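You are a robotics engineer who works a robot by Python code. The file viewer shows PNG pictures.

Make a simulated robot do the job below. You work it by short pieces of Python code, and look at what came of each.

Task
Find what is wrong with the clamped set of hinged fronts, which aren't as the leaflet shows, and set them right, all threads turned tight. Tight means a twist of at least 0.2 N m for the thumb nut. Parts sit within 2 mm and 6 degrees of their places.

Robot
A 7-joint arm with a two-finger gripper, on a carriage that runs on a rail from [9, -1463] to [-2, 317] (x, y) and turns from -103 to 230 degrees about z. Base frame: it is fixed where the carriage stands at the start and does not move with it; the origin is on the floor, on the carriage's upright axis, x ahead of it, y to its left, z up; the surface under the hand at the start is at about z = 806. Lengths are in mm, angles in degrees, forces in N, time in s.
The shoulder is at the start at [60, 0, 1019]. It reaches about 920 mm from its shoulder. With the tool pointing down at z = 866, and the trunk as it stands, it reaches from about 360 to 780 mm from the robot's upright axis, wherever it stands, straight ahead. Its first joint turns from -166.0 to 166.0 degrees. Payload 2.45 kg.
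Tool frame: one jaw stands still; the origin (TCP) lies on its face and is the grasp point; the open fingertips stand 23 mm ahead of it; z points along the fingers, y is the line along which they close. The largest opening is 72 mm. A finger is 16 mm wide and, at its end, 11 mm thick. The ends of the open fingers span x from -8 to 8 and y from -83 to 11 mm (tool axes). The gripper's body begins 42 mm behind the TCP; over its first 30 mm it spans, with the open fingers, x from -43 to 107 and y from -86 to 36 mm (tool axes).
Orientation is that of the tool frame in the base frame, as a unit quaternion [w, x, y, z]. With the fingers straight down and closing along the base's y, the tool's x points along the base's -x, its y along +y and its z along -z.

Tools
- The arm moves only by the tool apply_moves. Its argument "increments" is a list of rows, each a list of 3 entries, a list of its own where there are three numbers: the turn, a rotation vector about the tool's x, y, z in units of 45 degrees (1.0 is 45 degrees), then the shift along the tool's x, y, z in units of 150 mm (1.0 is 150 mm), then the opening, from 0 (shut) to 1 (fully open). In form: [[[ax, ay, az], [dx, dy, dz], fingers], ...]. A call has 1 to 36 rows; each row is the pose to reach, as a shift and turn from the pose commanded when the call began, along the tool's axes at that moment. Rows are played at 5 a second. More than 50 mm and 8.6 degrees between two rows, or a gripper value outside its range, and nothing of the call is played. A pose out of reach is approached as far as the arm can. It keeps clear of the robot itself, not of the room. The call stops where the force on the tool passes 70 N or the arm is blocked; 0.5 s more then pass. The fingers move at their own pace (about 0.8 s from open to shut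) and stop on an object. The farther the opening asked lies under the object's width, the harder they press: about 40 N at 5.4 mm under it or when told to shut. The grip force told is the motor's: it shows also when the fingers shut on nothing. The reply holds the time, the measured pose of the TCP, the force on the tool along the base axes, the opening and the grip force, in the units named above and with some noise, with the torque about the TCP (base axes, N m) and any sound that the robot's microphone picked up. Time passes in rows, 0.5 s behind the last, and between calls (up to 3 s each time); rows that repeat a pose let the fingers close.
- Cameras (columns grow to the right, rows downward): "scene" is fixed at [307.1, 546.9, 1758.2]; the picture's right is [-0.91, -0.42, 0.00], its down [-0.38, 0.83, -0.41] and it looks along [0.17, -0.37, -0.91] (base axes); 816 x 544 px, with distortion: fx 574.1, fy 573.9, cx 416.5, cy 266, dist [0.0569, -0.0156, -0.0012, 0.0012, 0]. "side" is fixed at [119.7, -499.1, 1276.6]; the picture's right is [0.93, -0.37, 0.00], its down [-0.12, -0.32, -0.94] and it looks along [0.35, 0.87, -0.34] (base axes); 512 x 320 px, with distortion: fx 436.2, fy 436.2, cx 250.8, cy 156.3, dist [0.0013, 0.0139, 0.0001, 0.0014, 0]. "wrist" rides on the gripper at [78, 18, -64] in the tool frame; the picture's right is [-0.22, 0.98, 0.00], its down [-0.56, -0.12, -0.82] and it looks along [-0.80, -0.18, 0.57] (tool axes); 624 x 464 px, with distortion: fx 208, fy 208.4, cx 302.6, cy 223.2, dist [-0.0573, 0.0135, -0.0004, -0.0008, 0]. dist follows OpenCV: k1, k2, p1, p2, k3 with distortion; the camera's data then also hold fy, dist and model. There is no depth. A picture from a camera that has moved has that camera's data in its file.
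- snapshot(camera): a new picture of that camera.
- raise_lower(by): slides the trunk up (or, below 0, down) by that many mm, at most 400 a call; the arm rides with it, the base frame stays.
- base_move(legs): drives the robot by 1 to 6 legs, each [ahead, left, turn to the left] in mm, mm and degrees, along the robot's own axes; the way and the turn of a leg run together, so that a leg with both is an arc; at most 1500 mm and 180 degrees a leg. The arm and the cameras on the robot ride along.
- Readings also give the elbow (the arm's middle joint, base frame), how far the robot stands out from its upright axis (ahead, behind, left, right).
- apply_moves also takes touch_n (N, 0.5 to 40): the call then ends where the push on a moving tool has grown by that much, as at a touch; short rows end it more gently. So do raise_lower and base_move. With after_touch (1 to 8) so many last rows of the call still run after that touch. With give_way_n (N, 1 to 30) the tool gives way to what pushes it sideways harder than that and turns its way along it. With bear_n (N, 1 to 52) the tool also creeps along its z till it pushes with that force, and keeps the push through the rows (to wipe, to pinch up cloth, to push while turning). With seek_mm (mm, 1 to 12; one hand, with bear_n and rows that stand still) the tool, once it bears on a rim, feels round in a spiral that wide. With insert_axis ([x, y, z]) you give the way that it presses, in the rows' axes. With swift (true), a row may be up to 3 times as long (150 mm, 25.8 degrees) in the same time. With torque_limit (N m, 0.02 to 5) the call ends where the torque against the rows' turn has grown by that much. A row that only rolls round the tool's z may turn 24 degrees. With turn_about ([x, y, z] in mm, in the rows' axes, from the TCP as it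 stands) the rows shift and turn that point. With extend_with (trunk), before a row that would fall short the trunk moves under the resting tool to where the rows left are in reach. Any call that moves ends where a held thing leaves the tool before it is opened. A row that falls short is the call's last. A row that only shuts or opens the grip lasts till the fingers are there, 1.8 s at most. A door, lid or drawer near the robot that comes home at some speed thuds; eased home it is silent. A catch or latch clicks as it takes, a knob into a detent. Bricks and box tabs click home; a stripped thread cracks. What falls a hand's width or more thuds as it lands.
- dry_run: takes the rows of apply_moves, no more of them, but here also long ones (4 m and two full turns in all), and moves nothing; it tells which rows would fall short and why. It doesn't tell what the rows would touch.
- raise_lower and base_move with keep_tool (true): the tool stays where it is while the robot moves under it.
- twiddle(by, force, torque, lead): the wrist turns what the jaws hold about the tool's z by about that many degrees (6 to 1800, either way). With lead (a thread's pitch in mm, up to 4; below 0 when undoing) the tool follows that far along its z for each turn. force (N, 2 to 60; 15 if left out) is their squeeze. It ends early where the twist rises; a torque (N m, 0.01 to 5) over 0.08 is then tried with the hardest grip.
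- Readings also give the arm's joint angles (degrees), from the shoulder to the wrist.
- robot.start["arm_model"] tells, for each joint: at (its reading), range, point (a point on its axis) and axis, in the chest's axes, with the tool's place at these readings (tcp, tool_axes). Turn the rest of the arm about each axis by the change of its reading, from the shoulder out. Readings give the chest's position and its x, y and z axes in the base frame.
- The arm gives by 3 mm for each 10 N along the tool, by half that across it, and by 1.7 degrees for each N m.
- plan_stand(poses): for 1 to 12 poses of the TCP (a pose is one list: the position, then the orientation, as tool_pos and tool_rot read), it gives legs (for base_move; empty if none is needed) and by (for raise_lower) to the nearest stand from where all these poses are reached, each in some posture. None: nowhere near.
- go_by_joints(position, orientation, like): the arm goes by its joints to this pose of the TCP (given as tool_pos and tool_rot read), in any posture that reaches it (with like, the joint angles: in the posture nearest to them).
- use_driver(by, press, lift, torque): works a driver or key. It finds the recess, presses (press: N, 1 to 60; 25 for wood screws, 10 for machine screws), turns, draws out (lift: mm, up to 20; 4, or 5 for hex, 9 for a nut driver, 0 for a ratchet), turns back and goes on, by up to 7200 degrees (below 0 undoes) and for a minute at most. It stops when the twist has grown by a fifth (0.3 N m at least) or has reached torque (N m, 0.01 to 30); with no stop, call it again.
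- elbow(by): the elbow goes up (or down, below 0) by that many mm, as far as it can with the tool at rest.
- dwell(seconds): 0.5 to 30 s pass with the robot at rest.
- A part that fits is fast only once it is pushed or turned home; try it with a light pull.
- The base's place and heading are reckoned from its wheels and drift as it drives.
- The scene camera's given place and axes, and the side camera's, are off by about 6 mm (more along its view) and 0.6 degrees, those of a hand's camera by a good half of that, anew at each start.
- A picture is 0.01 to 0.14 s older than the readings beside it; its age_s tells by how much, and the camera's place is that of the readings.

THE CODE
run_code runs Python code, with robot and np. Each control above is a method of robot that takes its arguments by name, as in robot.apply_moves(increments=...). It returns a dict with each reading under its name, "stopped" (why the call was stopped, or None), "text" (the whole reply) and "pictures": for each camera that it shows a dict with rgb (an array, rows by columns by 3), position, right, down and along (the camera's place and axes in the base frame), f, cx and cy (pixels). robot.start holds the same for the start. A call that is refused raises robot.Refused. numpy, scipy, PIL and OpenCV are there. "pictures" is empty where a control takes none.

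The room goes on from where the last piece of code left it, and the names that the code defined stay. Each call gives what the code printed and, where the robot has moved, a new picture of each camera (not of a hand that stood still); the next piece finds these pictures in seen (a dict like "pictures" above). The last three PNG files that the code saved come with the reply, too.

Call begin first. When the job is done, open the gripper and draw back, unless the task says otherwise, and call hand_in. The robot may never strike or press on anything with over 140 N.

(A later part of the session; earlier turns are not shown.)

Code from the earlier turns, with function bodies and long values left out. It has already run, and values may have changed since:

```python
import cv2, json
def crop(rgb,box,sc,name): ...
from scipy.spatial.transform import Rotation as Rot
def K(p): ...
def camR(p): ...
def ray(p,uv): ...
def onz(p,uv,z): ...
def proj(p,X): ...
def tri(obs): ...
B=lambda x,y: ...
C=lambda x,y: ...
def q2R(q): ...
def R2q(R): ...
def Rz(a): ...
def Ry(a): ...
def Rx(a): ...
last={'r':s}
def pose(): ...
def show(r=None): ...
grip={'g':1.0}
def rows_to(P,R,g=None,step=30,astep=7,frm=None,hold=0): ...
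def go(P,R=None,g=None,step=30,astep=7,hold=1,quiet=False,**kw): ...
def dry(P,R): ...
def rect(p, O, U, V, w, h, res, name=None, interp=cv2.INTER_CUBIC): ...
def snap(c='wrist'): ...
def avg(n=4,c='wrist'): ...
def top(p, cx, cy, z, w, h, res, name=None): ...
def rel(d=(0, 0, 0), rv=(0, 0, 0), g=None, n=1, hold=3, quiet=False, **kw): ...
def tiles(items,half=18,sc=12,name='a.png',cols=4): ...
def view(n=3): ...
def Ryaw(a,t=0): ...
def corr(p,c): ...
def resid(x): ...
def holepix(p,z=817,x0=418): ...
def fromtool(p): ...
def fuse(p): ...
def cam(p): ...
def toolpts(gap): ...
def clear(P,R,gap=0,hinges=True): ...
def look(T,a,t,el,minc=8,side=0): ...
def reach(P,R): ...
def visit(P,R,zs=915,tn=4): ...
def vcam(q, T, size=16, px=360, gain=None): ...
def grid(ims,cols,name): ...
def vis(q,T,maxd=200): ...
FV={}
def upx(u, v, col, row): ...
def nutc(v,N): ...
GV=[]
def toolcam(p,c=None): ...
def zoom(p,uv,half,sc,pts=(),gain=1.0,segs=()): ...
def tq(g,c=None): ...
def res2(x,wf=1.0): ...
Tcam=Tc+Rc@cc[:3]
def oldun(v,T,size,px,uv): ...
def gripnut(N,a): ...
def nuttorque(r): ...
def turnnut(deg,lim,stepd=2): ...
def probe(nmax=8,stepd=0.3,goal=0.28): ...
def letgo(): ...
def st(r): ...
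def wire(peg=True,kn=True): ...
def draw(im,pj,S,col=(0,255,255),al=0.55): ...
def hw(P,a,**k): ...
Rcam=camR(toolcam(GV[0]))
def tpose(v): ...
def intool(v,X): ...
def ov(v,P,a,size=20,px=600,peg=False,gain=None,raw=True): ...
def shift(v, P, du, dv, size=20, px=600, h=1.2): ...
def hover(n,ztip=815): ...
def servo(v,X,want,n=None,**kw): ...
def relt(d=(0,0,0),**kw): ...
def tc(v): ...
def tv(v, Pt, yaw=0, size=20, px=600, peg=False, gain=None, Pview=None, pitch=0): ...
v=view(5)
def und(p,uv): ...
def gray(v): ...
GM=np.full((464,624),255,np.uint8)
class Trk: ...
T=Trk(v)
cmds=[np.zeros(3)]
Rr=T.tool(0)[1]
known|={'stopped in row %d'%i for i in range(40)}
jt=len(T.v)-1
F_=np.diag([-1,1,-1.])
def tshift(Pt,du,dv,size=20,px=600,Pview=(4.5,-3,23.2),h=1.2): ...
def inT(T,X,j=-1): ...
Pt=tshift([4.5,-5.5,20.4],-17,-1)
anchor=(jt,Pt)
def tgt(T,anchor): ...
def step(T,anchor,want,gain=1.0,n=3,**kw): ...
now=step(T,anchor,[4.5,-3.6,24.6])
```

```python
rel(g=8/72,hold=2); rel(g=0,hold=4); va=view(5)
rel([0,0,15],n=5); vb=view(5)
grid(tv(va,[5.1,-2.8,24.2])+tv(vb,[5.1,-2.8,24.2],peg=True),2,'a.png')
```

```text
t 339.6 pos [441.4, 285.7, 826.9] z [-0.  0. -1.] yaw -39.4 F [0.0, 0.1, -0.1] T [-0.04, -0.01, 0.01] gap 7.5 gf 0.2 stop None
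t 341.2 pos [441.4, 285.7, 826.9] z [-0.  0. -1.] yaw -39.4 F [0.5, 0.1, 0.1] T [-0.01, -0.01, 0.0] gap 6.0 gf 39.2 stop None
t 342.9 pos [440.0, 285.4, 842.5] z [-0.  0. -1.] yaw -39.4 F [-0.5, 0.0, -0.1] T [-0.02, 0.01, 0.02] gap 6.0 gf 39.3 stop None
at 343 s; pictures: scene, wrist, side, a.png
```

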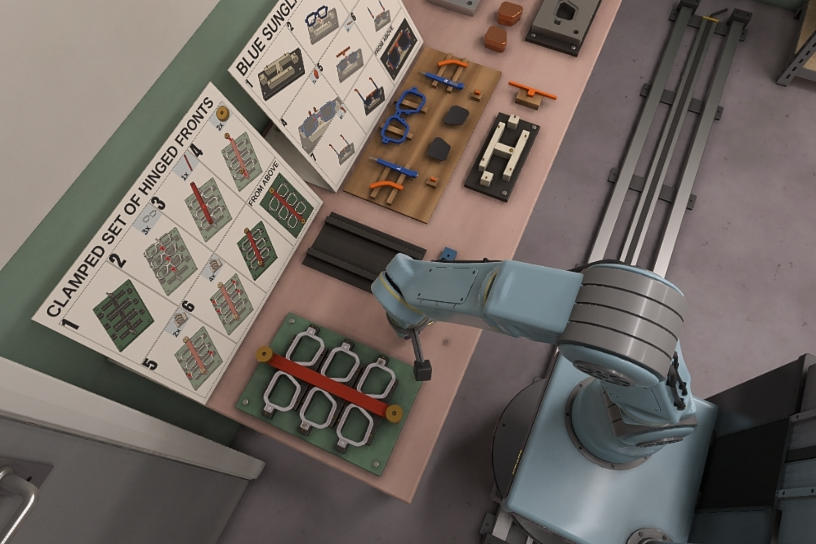

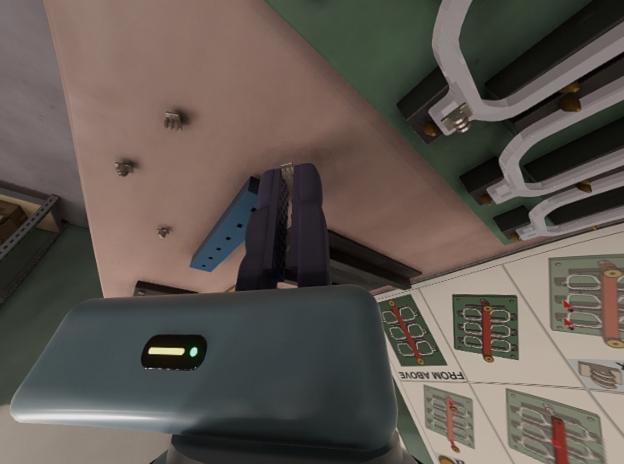

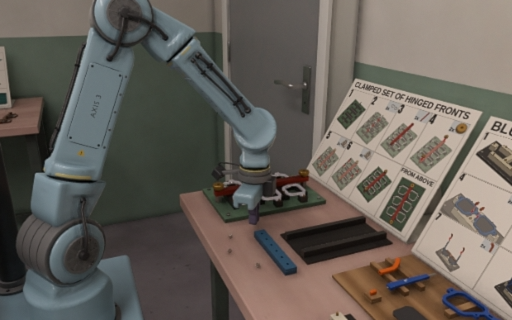

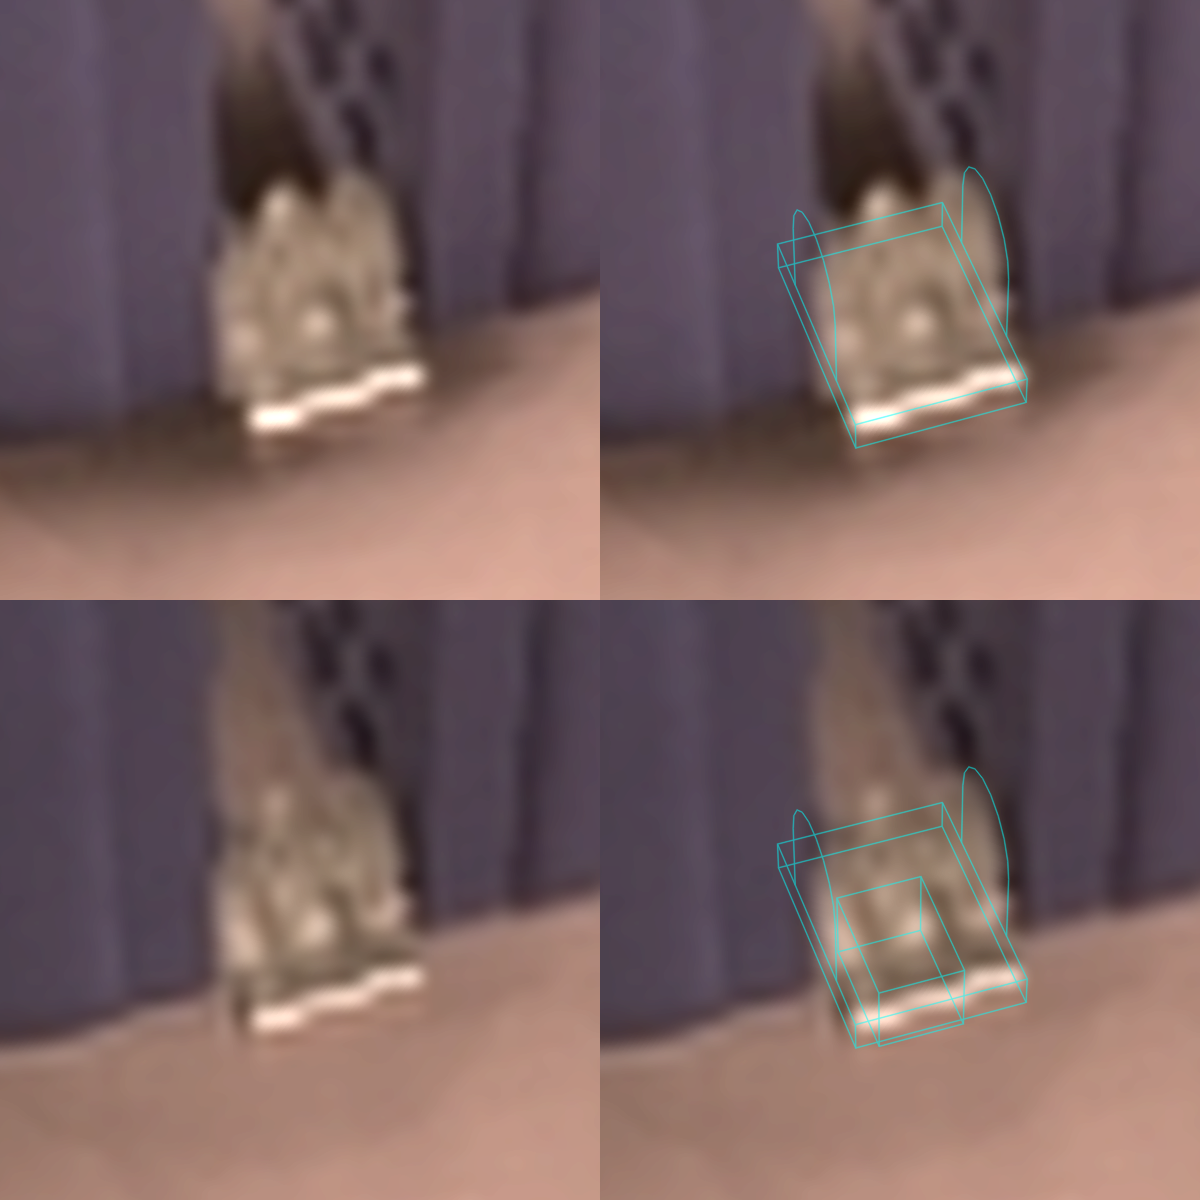

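```python
HT=np.array([5.0,-2.75,24.2])
PK={'nr':np.array([461.8,352.6,831.5]),'mr':np.array([527.7,353.3,831.5]),'fr':np.array([593.7,354,831.5]),'nl':np.array([460.8,491.7,831.5]),'ml':np.array([526.6,492.4,831.5]),'fl':np.array([592.5,493.1,831.5])}
# direction of the fixture from the outer end-piece edges in the close views
def carry(n,a,h=14):
    R=Ryaw(a); Tt=PK[n]+[0,0,h]-R@HT
    p0,Rp=pose(); go([p0[0],p0[1],915],Rp,quiet=True,hold=0,step=15)
    go([Tt[0],Tt[1],915],R,quiet=True,step=20); go(Tt,R,step=6,hold=3)
carry('nl',-89.3)
v=view(6)
def ptop(q,P,size=24,res=30,a=0,gain=None):
    # level plane through P, seen from above; picture up = away from the camera
    fw=Rz(a)@np.array([1,0,0.]); rt=Rz(a)@np.array([0,-1,0.])
    im=rect(q,P+fw*size/2-rt*size/2,rt,-fw,size,size,res,interp=cv2.INTER_LANCZOS4).astype(float)
    im=np.ascontiguousarray(np.clip(im*(gain or 200/np.percentile(im,95)),0,255).astype(np.uint8))
    pj=lambda X:np.c_[(np.atleast_2d(X)-P)@rt+size/2,size/2-(np.atleast_2d(X)-P)@fw]*res-.5
    return im,pj
def pwire(P,a):
    def rc(x0,x1,w): 
        c=[(x0,w,0),(x1,w,0),(x1,-w,0),(x0,-w,0)]; return [[c[i],c[(i+1)%4]] for i in range(4)]
    S=rc(-2.1,2.1,1.6)+[[(-6.05,-6.1,0),(-6.05,6.1,0)],[(-6.05,6.1,0),(2,6.1,0)],[(-6.05,-6.1,0),(2,-6.1,0)]]
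    return np.array(S,float)@Rz(a).T+P
def pov(q,P,a,**k):
    im,pj=ptop(q,P,a=a,**k); return [im,draw(im,pj,pwire(P,a),col=(255,0,0),al=0.6)]
grid(pov(cam(v),PK['nl'],-89.3,res=25)+pov(cam(FV[('nl',-90)]),PK['nl'],-89.3,res=25),2,'a.png')
```

```text
t 349.4 pos [464.8, 486.6, 869.5] z [-0. -0. -1.] yaw -89.7 F [0.2, -0.8, 0.1] T [0.0, -0.01, 0.02] gap 6.0 gf 39.3 stop None
at 349 s; pictures: scene, wrist, side, a.png
```

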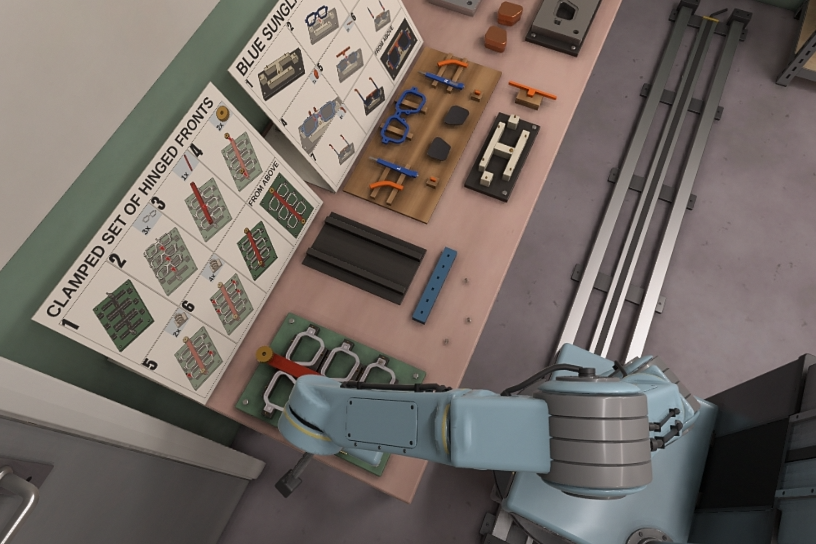

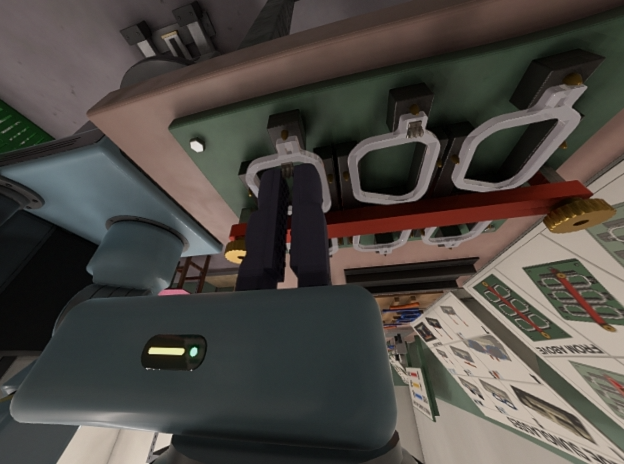

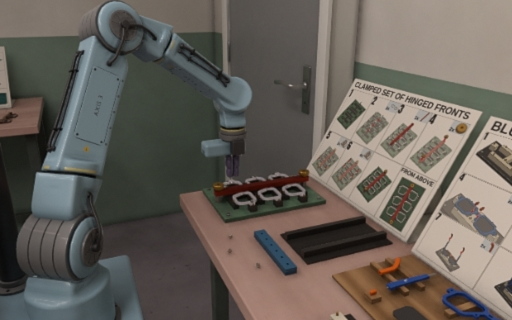

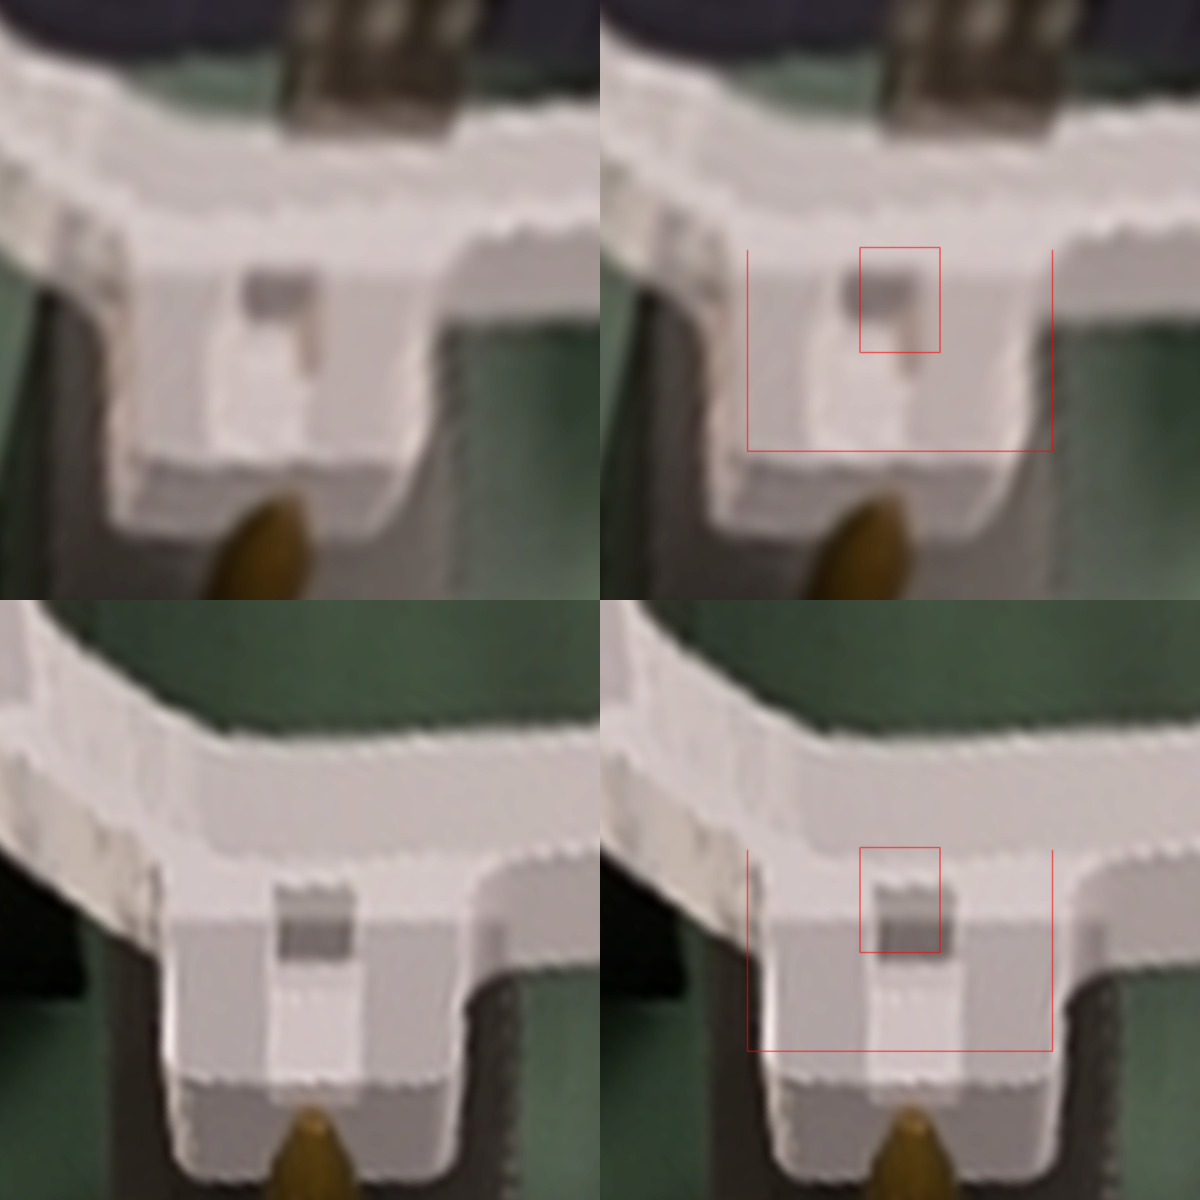

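```python
T=Trk(v); cm=np.zeros(3); Rr=T.tool(0)[1]; cms=[cm.copy()]
def tryd(d,n=3,solve=False,**kw):
    global cm
    relt(d,n=n,quiet=True,**kw); cm=cm+d; cms.append(cm.copy()); T.add(view(2),solve=solve)
for d in [(0,0,-8),(6,0,0),(-6,6,8),(0,-6,0)]: tryd(np.array(d,float),solve=True)
for i in range(7): tryd(np.array([0.3,0,0]))
for i in range(7): tryd(np.array([-0.3,0,0]))
for i in range(7): tryd(np.array([0,0,0.5]))
T.solve(); print(T.errs)
Rr=T.tool(0)[1]
for j in range(len(T.v)):
    e=Rr.T@(T.tip(j)-T.tip(0)); print(cms[j],'| vis',e,'| err',e-cms[j],'| tool',Rr.T@(T.v[j]['tp']-T.tool(j)[0]),'| rot',Rot.from_matrix(Rr.T@T.tool(j)[1]).as_rotvec(degrees=True))
```

```text
[0.15 0.16 0.12 0.08 0.07 0.07 0.08 0.08 0.07 0.07 0.07 0.08 0.07 0.08 0.07 0.07 0.06 0.06 0.05 0.08 0.08 0.09 0.09 0.11 0.12]
[0. 0. 0.] | vis [0. 0. 0.] | err [0. 0. 0.] | tool [-0.09  0.87 -0.38] | rot [0. 0. 0.]
[ 0.  0. -8.] | vis [ 0.79 -0.64 -7.57] | err [ 0.79 -0.64  0.43] | tool [-0.59  0.51 -1.01] | rot [-0.02  0.   -0.02]
[ 6.  0. -8.] | vis [ 6.31  0.06 -7.55] | err [0.31 0.06 0.45] | tool [-0.11  0.34 -0.64] | rot [-0.02 -0.   -0.02]
[0. 6. 0.] | vis [ 1.08  5.94 -0.1 ] | err [ 1.08 -0.06 -0.1 ] | tool [-0.49 -0.66  0.91] | rot [-0.01  0.01 -0.01]
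[0. 0. 0.] | vis [-0.07  0.77  0.95] | err [-0.07  0.77  0.95] | tool [-0.72 -0.4   0.67] | rot [-0.   -0.01 -0.01]
[0.3 0.  0. ] | vis [ 0.8   0.36 -0.04] | err [ 0.5   0.36 -0.04] | tool [ 0.71 -0.07 -0.55] | rot [-0.01 -0.   -0.01]
[0.6 0.  0. ] | vis [ 0.79  0.36 -0.03] | err [ 0.19  0.36 -0.03] | tool [ 0.72 -0.08 -0.56] | rot [-0.01 -0.   -0.01]
[0.9 0.  0. ] | vis [ 1.64 -0.02  0.02] | err [ 0.74 -0.02  0.02] | tool [-0.63  0.7   0.49] | rot [-0.01 -0.   -0.01]
[1.2 0.  0. ] | vis [ 2.32 -0.88  0.15] | err [ 1.12 -0.88  0.15] | tool [-1.11  0.66  0.47] | rot [-0.01 -0.   -0.01]
[1.5 0.  0. ] | vis [ 1.41 -0.45 -0.83] | err [-0.09 -0.45 -0.83] | tool [-0.19 -0.37  0.05] | rot [-0.01 -0.   -0.01]
[1.8 0.  0. ] | vis [ 2.69 -0.01 -0.79] | err [ 0.89 -0.01 -0.79] | tool [-0.18  1.3   0.01] | rot [-0.01 -0.   -0.01]
[2.1 0.  0. ] | vis [ 2.68  0.01 -0.8 ] | err [ 0.58  0.01 -0.8 ] | tool [-0.18  1.28  0.01] | rot [-0.01 -0.   -0.01]
[1.8 0.  0. ] | vis [ 2.68  0.   -0.8 ] | err [ 0.88  0.   -0.8 ] | tool [-0.18  1.28  0.02] | rot [-0.01 -0.   -0.01]
[1.5 0.  0. ] | vis [ 2.04 -0.33 -0.19] | err [ 0.54 -0.33 -0.19] | tool [ 0.58 -0.48  1.  ] | rot [-0.01 -0.   -0.01]
[1.2 0.  0. ] | vis [ 2.03 -0.33 -0.17] | err [ 0.83 -0.33 -0.17] | tool [ 0.59 -0.38  0.99] | rot [-0.01 -0.   -0.01]
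[0.9 0.  0. ] | vis [ 2.02 -0.32 -0.16] | err [ 1.12 -0.32 -0.16] | tool [ 0.6  -0.39  0.98] | rot [-0.01 -0.   -0.01]
[0.6 0.  0. ] | vis [ 1.14  0.09 -0.18] | err [ 0.54  0.09 -0.18] | tool [-0.43  0.29 -0.8 ] | rot [-0.01 -0.   -0.01]
[0.3 0.  0. ] | vis [ 0.74 -0.77 -0.14] | err [ 0.44 -0.77 -0.14] | tool [ 0.08 -0.05  0.36] | rot [-0.01 -0.   -0.01]
[-0.  0.  0.] | vis [ 0.71 -0.77 -0.12] | err [ 0.71 -0.77 -0.12] | tool [ 0.01 -0.05  0.33] | rot [-0.01 -0.01 -0.01]
[-0.   0.   0.5] | vis [ 0.42 -0.08 -0.21] | err [ 0.42 -0.08 -0.71] | tool [ 0.39 -0.44 -0.57] | rot [-0.01 -0.01 -0.01]
[-0.  0.  1.] | vis [ 0.41 -0.08  0.73] | err [ 0.41 -0.08 -0.27] | tool [ 0.41  0.26 -1.11] | rot [-0.01 -0.   -0.01]
[-0.   0.   1.5] | vis [ 0.41 -0.09  0.73] | err [ 0.41 -0.09 -0.77] | tool [ 0.4   0.26 -1.11] | rot [-0.01 -0.   -0.01]
[-0.  0.  2.] | vis [ 0.42 -0.08  1.68] | err [ 0.42 -0.08 -0.32] | tool [-0.1   0.27  0.53] | rot [-0.01 -0.   -0.01]
[-0.   0.   2.5] | vis [ 0.42 -0.09  1.68] | err [ 0.42 -0.09 -0.82] | tool [-0.1   0.27  0.54] | rot [-0.01 -0.   -0.01]
[-0.  0.  3.] | vis [ 0.75 -0.26  2.64] | err [ 0.75 -0.26 -0.36] | tool [-0.43  0.24 -1.03] | rot [-0.01 -0.   -0.01]
[-0.   0.   3.5] | vis [ 0.77 -0.26  2.65] | err [ 0.77 -0.26 -0.85] | tool [-0.45  0.24 -1.03] | rot [-0.01 -0.   -0.01]
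at 382 s; pictures: scene, wrist, side
```

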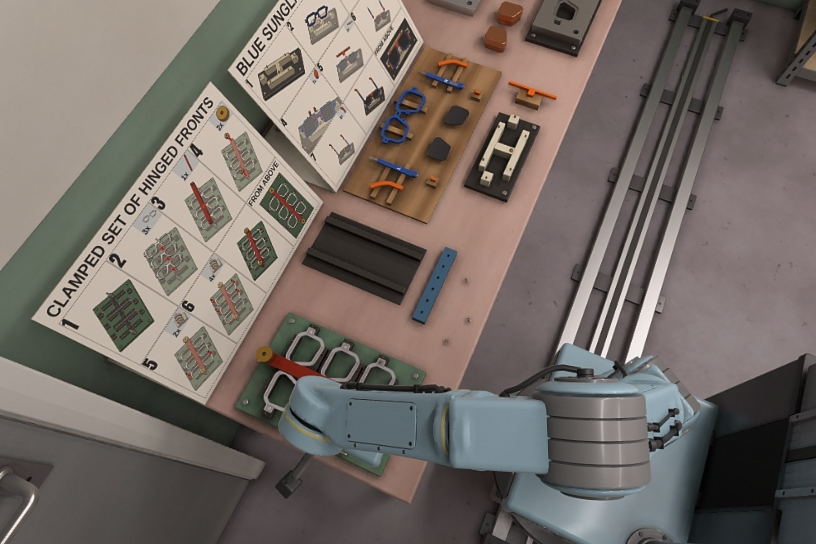

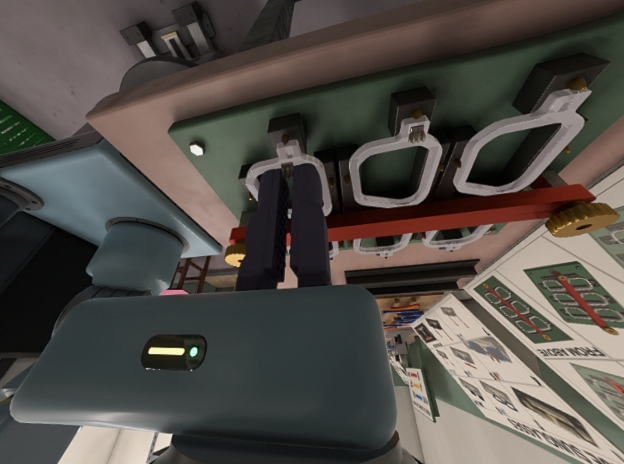

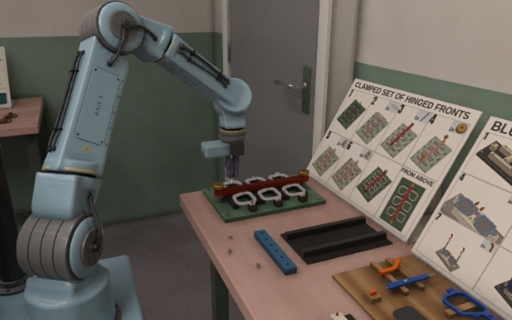

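```python
A_=-89.3
def pshift(P,a,du,dv,res=25): return P+Rz(a)@np.array([-dv/res,-du/res,0])
def avgtop(T,js,P,a,size=24,res=25):
    ims=[ptop(T.cam(j),P,size=size,res=res,a=a,gain=1.0)[0].astype(float) for j in js]
    im=np.mean(ims,0); im=np.ascontiguousarray(np.clip(im*200/np.percentile(im,95),0,255).astype(np.uint8))
    pj=ptop(T.cam(js[0]),P,size=size,res=res,a=a)[1]
    return [im,draw(im,pj,pwire(P,a),col=(255,0,0),al=0.6)]
Pp=pshift(PK['nl'],A_,-18,22)
print(Pp,[round(T.tip(j,HT)[2],1) for j in range(len(T.v))])
grid(avgtop(T,list(range(4,20)),Pp,A_,size=15,res=40)+avgtop(T,[1,2],Pp,A_,size=15,res=40),2,'a.png')
grid(tv(T.v[1],HT)+tv(T.v[-1],HT),2,'b.png')
```

```text
[461.51 492.59 831.5 ] [np.float64(844.9), np.float64(852.5), np.float64(852.5), np.float64(845.0), np.float64(844.0), np.float64(844.9), np.float64(844.9), np.float64(844.9), np.float64(844.8), np.float64(845.7), np.float64(845.7), np.float64(845.7), np.float64(845.7), np.float64(845.1), np.float64(845.1), np.float64(845.1), np.float64(845.1), np.float64(845.1), np.float64(845.0), np.float64(845.1), np.float64(844.2), np.float64(844.2), np.float64(843.2), np.float64(843.2), np.float64(842.3), np.float64(842.3)]
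at 382 s; pictures: a.png, b.png
```

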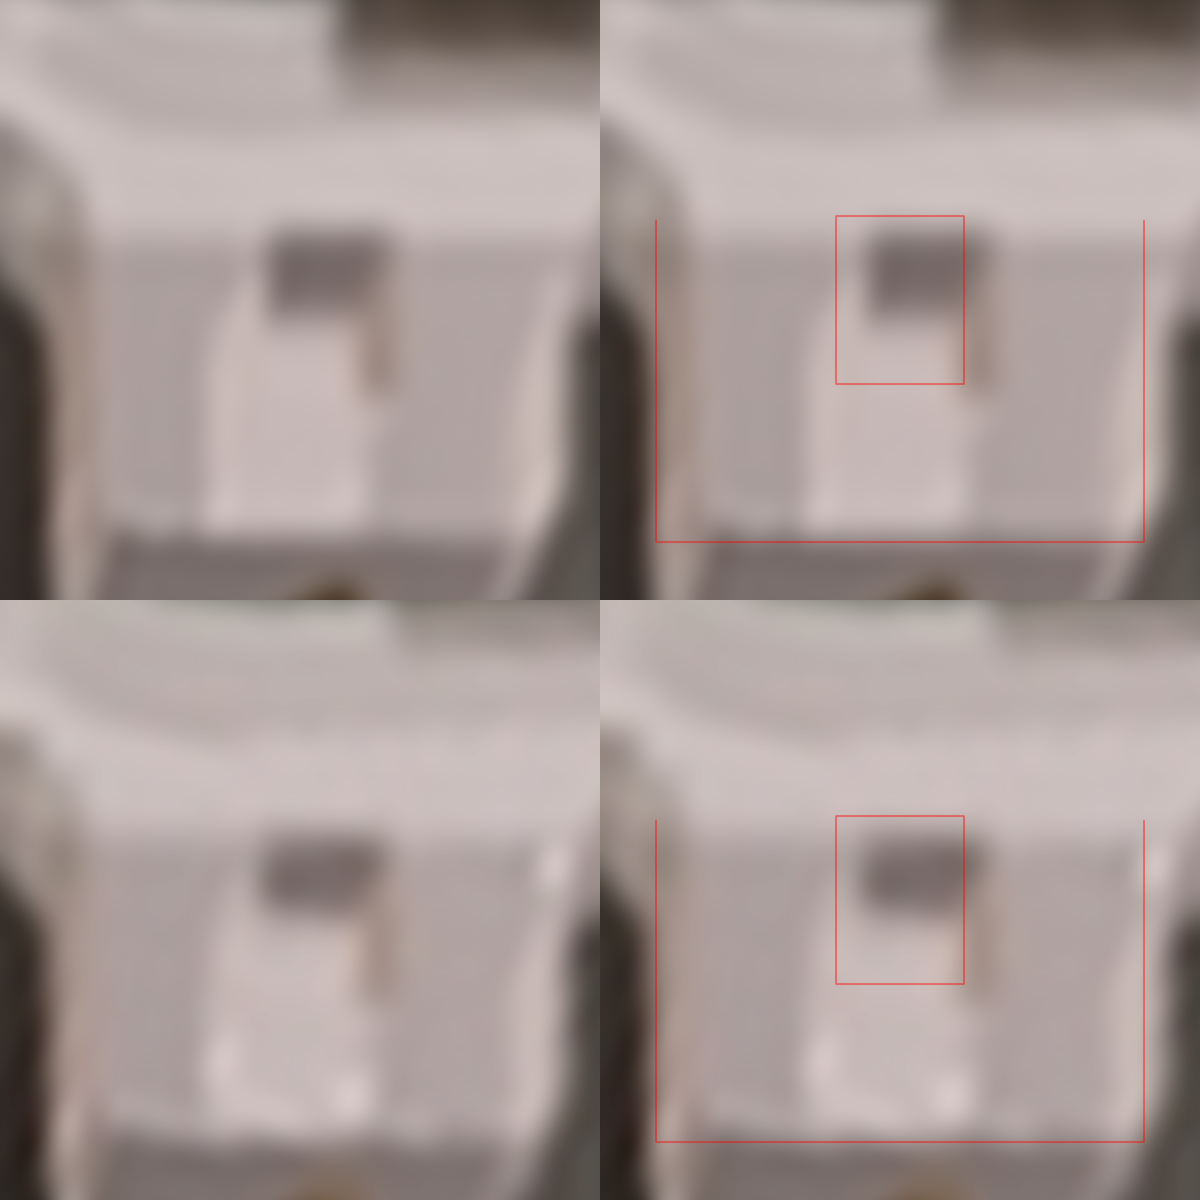

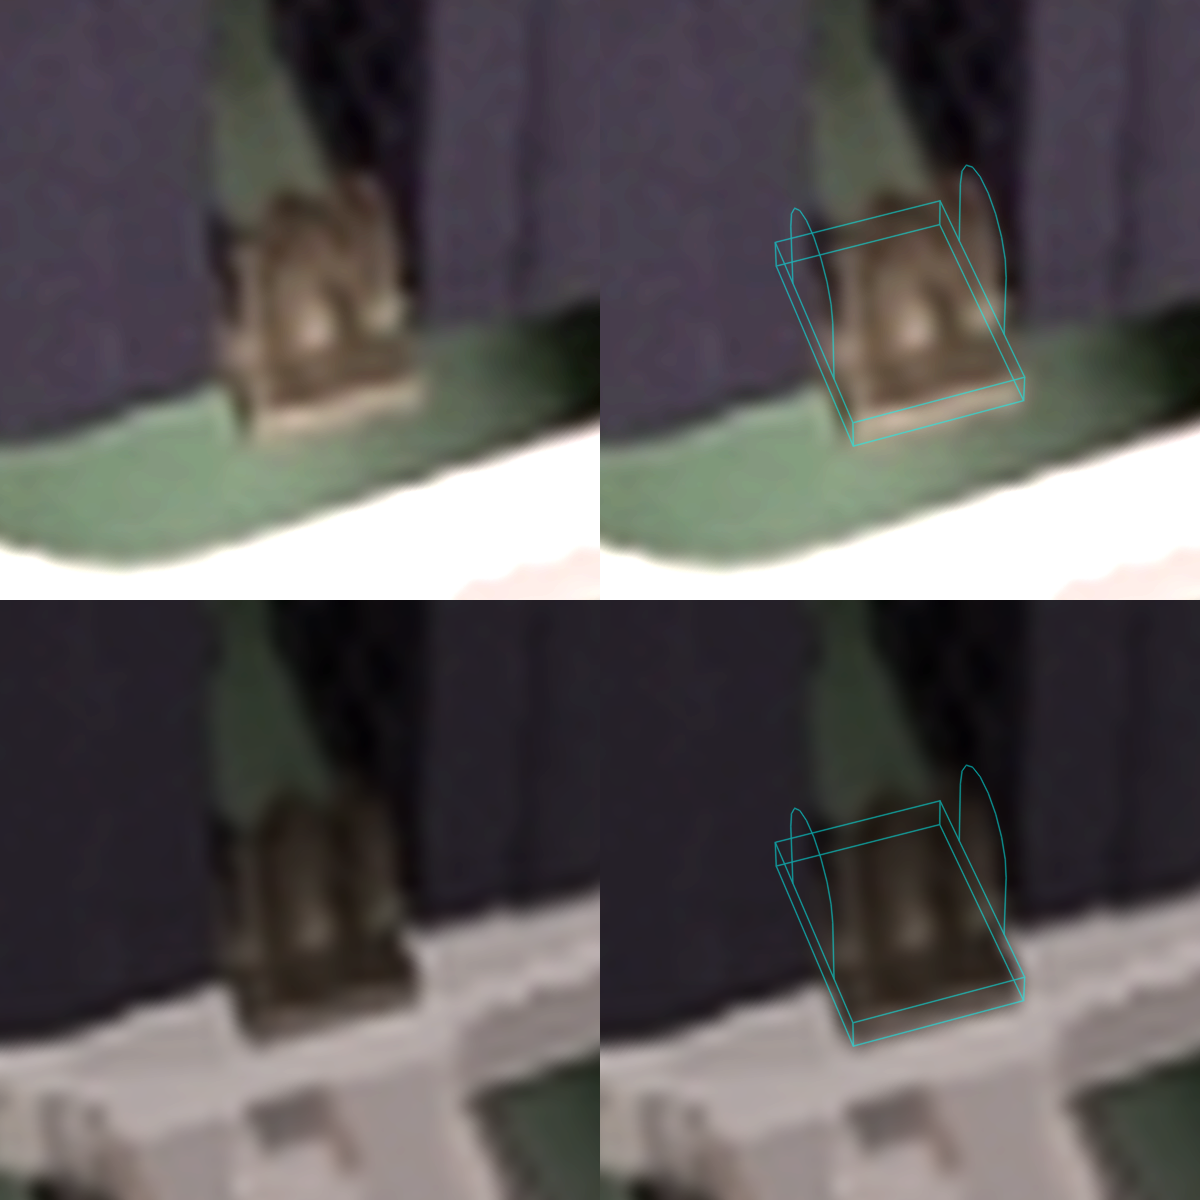

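```python
Pp=pshift(Pp,A_,29.5,15,res=40); HT=np.array([5.0,-2.7,24.2])
def anch(T,P,j=0): 
    return (j,inT(T,P,j))
PA=anch(T,Pp,5)
def prune(T,keep):
    for nm in ('v','q','o','ok'): setattr(T,nm,[getattr(T,nm)[j] for j in keep])
    T.x=T.x[keep]
def err(T,PA,HT):
    # where the seat lies from the held hinge, tool axes
    return inT(T,T.tip(*PA))-HT
def align(T,PA,HT,h,tol=0.16,tries=14,ztol=0.7):
    acc=np.zeros(3); es=[]
    for i in range(tries):
        e=err(T,PA,HT)-[0,0,h]
        if np.abs(e[:2]).max()<tol and abs(e[2])<ztol: return True
        es.append(e+acc)                 # commanded offset that this landing would have needed
        want=np.mean(es[-5:],0); d=want-acc
        if np.linalg.norm(e)>2: d=e; es=[]
        R=pose()[1]
        # go out and back, so that the arm lands anew
        out=np.array([0,0,-2.2]) if np.linalg.norm(d)<1.5 else d/2
        rows=[[[0,0,0],list(map(float,x/150)),float(grip['g'])] for x in (out,d+out*(np.linalg.norm(d)<1.5),d,d,d)]
        r=st(robot.apply_moves(increments=rows)); acc=acc+d; T.add(view(2))
        print(i,'cmd',d,'err',err(T,PA,HT),'F',r['contact_force'])
    return False
prune(T,[0,1,2,3,4,5,7,13,20,25]); PA=(5,PA[1]); T.solve()
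print(err(T,PA,HT))
align(T,PA,HT,5.0,tries=10)
grid(tv(T.v[-1],HT),2,'b.png')
```

```text
[ 0.58 -0.09 10.72]
0 cmd [ 0.58 -0.09  5.72] err [ 0.66 -0.27  4.49] F [-0.1, 0.2, -0.2]
1 cmd [ 0.66 -0.27 -0.51] err [-0.3   0.03  5.66] F [-0.1, 0.9, -0.6]
2 cmd [-0.15  0.02  0.33] err [-0.19  0.11  5.61] F [0.4, -1.3, -0.3]
3 cmd [-0.06  0.04  0.2 ] err [0.27 1.05 4.58] F [-0.1, 0.4, 0.1]
4 cmd [ 0.07  0.26 -0.1 ] err [-0.2  -0.    4.62] F [0.4, 0.3, -1.5]
5 cmd [-0.04 -0.   -0.08] err [0.26 0.91 4.57] F [0.3, -0.4, 0.3]
6 cmd [ 0.01  0.24 -0.02] err [0.07 0.32 4.51] F [-0.1, 0.2, 0.2]
7 cmd [ 0.04  0.17 -0.16] err [-0.4  -0.67  4.59] F [0.4, -0.3, -0.6]
8 cmd [-0.04 -0.01 -0.23] err [-0.36 -0.72  5.12] F [0.4, 0.7, -0.1]
9 cmd [-0.12 -0.22 -0.01] err [-0.34 -0.7   5.2 ] F [0.5, -0.4, -0.4]
at 393 s; pictures: scene, wrist, side, b.png
```

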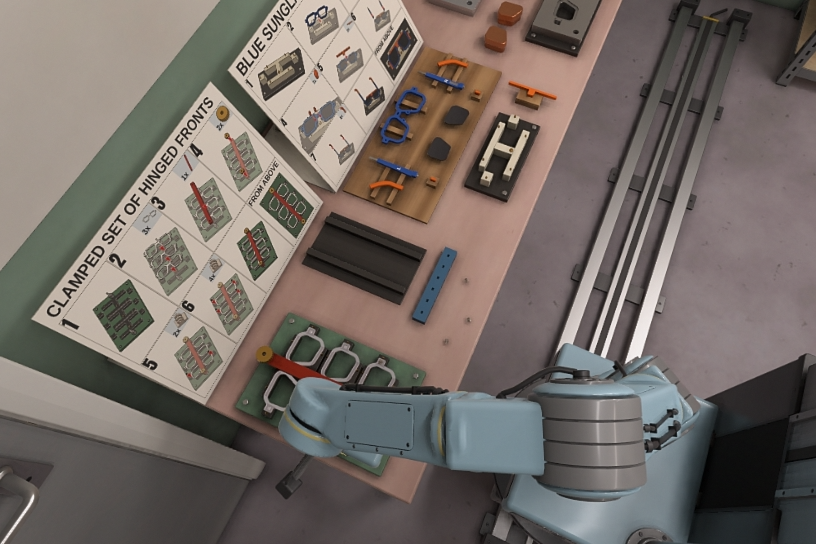

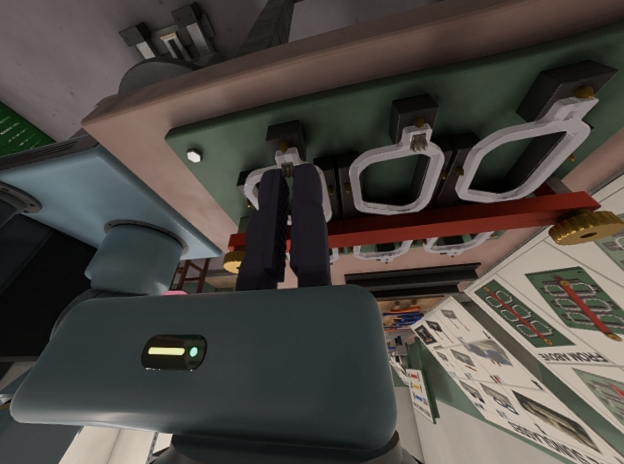

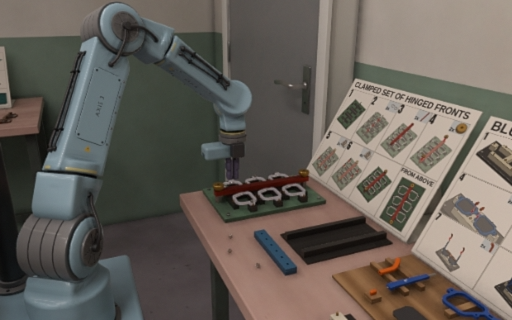

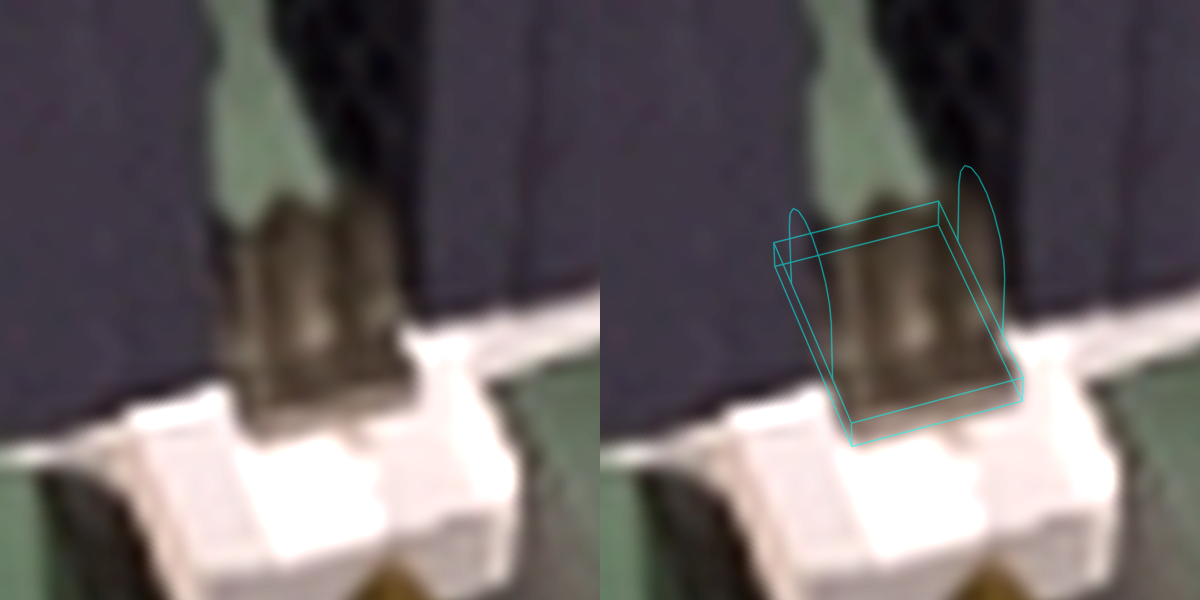

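```python
def look2(n=2):
    T.add(view(n)); e=err(T,PA,HT); r=last['r']; R=pose()[1]
    F=R.T@np.array(r.get('mean force',r['contact_force'])); print('err',e,'Ftool',F,'gap',r['finger_gap']); return e,F
r=relt([0,0,4.5],n=9,hold=0,touch_n=1.5); look2()
for i in range(3):
    relt([0,0,0.5],hold=4,quiet=True); e,F=look2()
    if F[2]<-2: break
grid(tv(T.v[-1],HT,gain=1.5),2,'b.png')
```

```text
t 394.8 pos [464.7, 488.3, 856.9] z [-0. -0. -1.] yaw -89.7 F [0.6, 0.7, 0.9] T [0.03, 0.02, 0.01] gap 6.0 gf 39.2 stop stopped in row 7: the force on the tool changed by as much as was asked; the commanded pose now lies on the row's line, as far along as the tool got
err [-0.49 -0.63  1.98] Ftool [ 0.7  0.6 -0.9] gap 6.0
err [-0.47 -0.65  1.92] Ftool [ 0.26  0.01 -0.94] gap 6.0
err [-0.01  0.36  1.7 ] Ftool [ 0.04  0.06 -2.4 ] gap 6.0
at 397 s; pictures: scene, wrist, side, b.png
```

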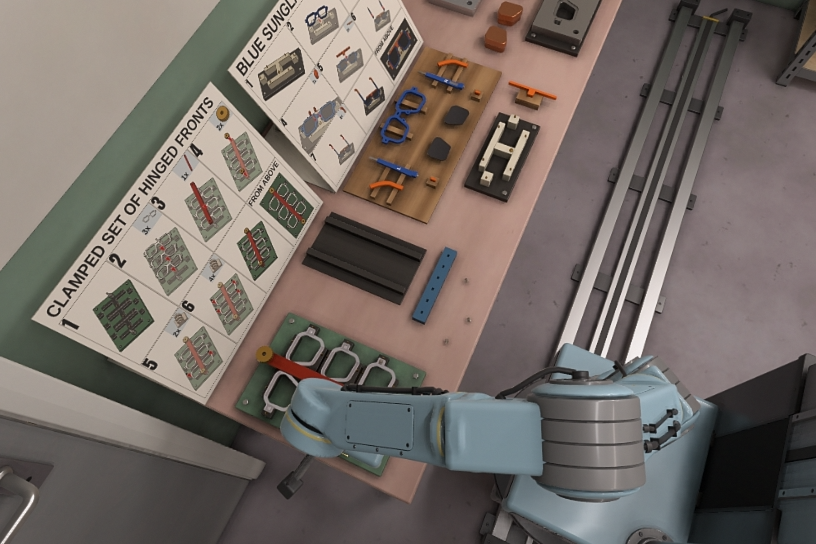

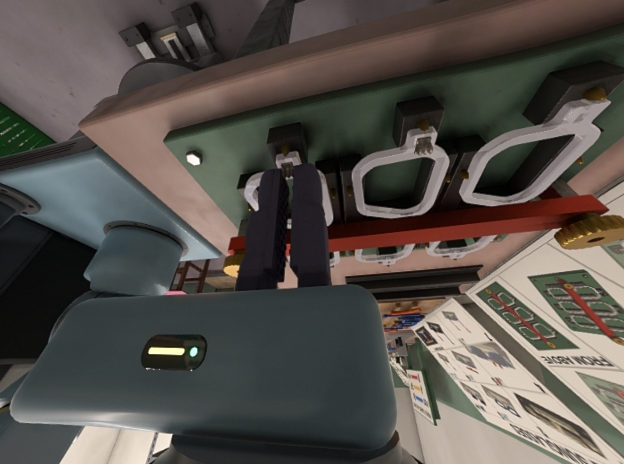

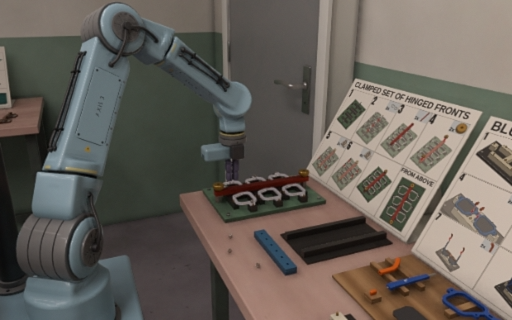

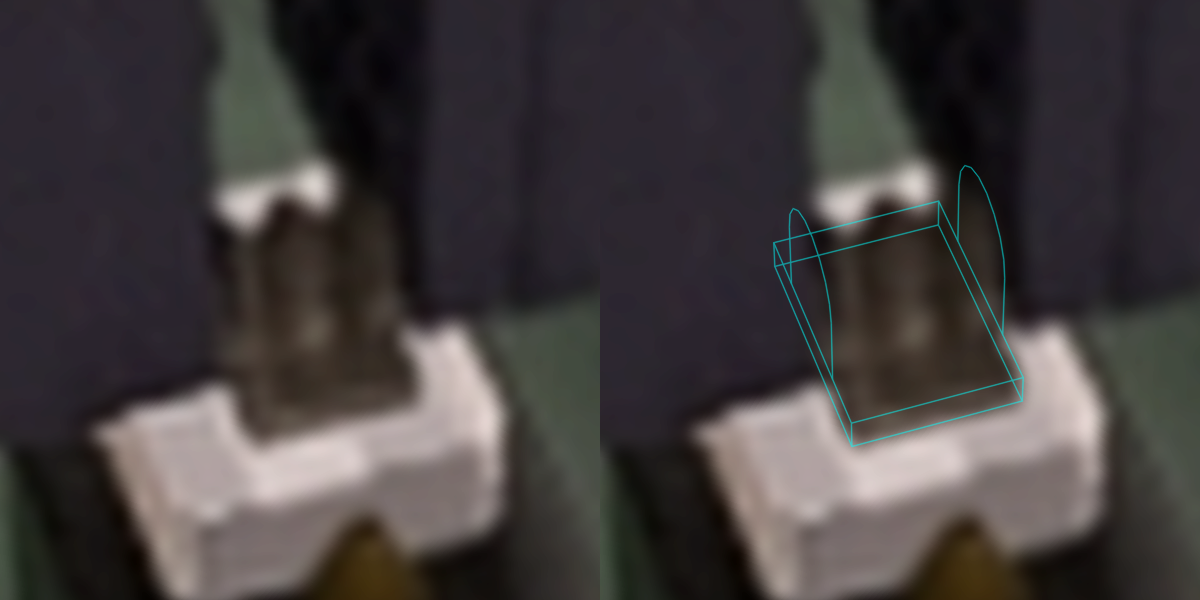

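```python
def reseat(PA,dz):
    j,p=PA; d=p-Tcam; return (j,p+d*dz/d[2])
PD=2.8
PA=reseat(PA,PD-1.95); print(err(T,PA,HT))
def slide(tries=8,F0=2.6,zin=2.0):
    acc=np.zeros(2); es=[]
    e=err(T,PA,HT); F=pose()[1].T@np.array(last['r'].get('mean force',last['r']['contact_force']))
    for i in range(tries):
        es.append(e[:2]+acc); d=np.mean(es[-3:],0)-acc
        dz=np.clip((F0+F[2])*0.25,-0.6,0.6)
        ang=np.random.rand()*6.283; w=0.6*np.array([np.cos(ang),np.sin(ang)])
        pts=[(*(d+w),dz),(*(d-w),dz)] if np.linalg.norm(d)<0.6 else [(*(d/2),dz)]
        pts+=[(*d,dz)]*4
        r=st(robot.apply_moves(increments=[[[0,0,0],[float(x/150) for x in p],0.0] for p in pts])); acc+=d
        print(i,'cmd',d,round(dz,2),end=' '); e,F=look2()
        if e[2]<zin or r['stopped']: return True
    return False
slide(tries=6)
grid(tv(T.v[-1],HT,gain=1.8),2,'b.png')
```

```text
[-0.61  0.15  2.55]
0 cmd [-0.61  0.15] 0.05 err [-0.27 -1.    2.52] Ftool [ 0.12 -0.45 -3.42] gap 6.0
1 cmd [-0.13 -0.5 ] -0.2 err [ 0.23 -0.13  1.29] Ftool [0.05 0.25 0.1 ] gap 6.0
at 400 s; pictures: scene, wrist, side, b.png
```

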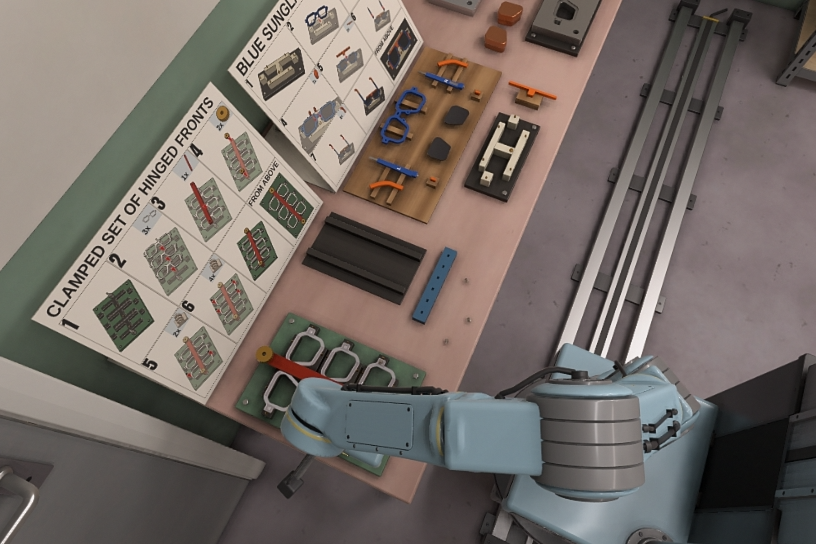

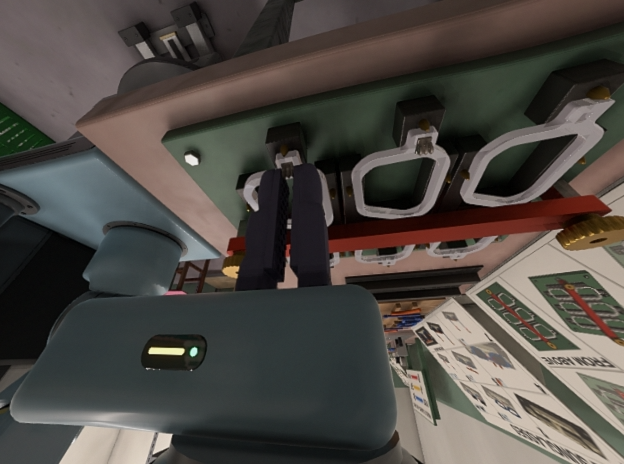

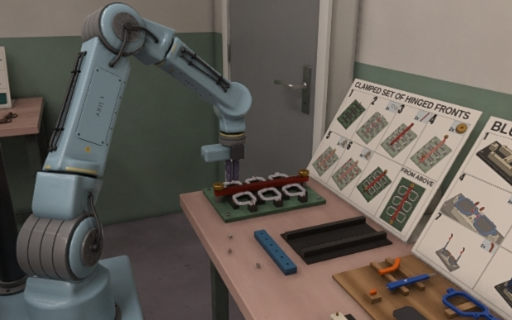

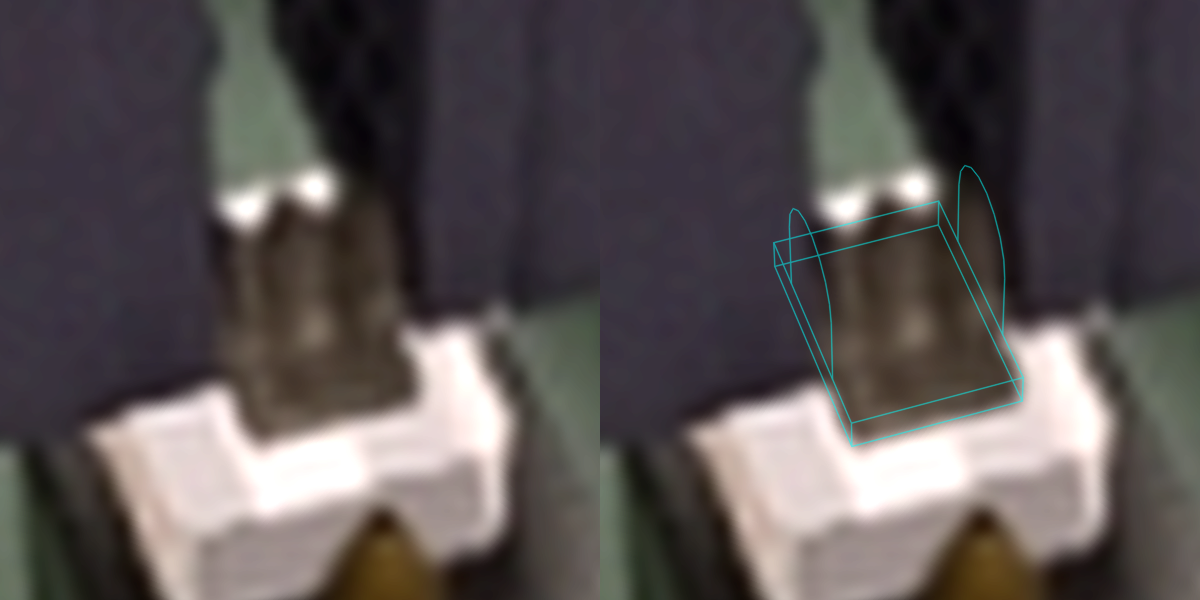

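```python
def home(Fmax=12,n=10):
    F=np.zeros(3)
    for i in range(n):
        lat=np.clip(F[:2]*0.08,-0.3,0.3)
        r=relt([lat[0],lat[1],0.9],n=2,hold=4,quiet=True); e,F=look2()
        if F[2]<-Fmax or r['stopped']: break
home()
grid(tv(T.v[-1],HT,gain=1.8),2,'b.png')
```

```text
err [ 0.24 -0.11  1.14] Ftool [ 0.17 -0.09  0.03] gap 6.0
err [ 0.23 -0.1   0.13] Ftool [0.16 0.01 0.08] gap 6.0
  ** heard snap
  ## heard: snap
err [-0.15 -0.84 -0.08] Ftool [ 0.04 -0.42 -2.09] gap 6.0
err [-0.15 -0.84 -0.04] Ftool [-0.08  0.05 -3.31] gap 6.0
err [-0.24 -0.29 -0.17] Ftool [-0.04 -0.2  -7.91] gap 6.0
err [-0.24 -0.3  -0.22] Ftool [-0.15 -0.09 -7.86] gap 6.0
err [-0.27 -0.34 -0.3 ] Ftool [ -0.11  -0.6  -12.79] gap 6.0
at 409 s; pictures: scene, wrist, side, b.png
```

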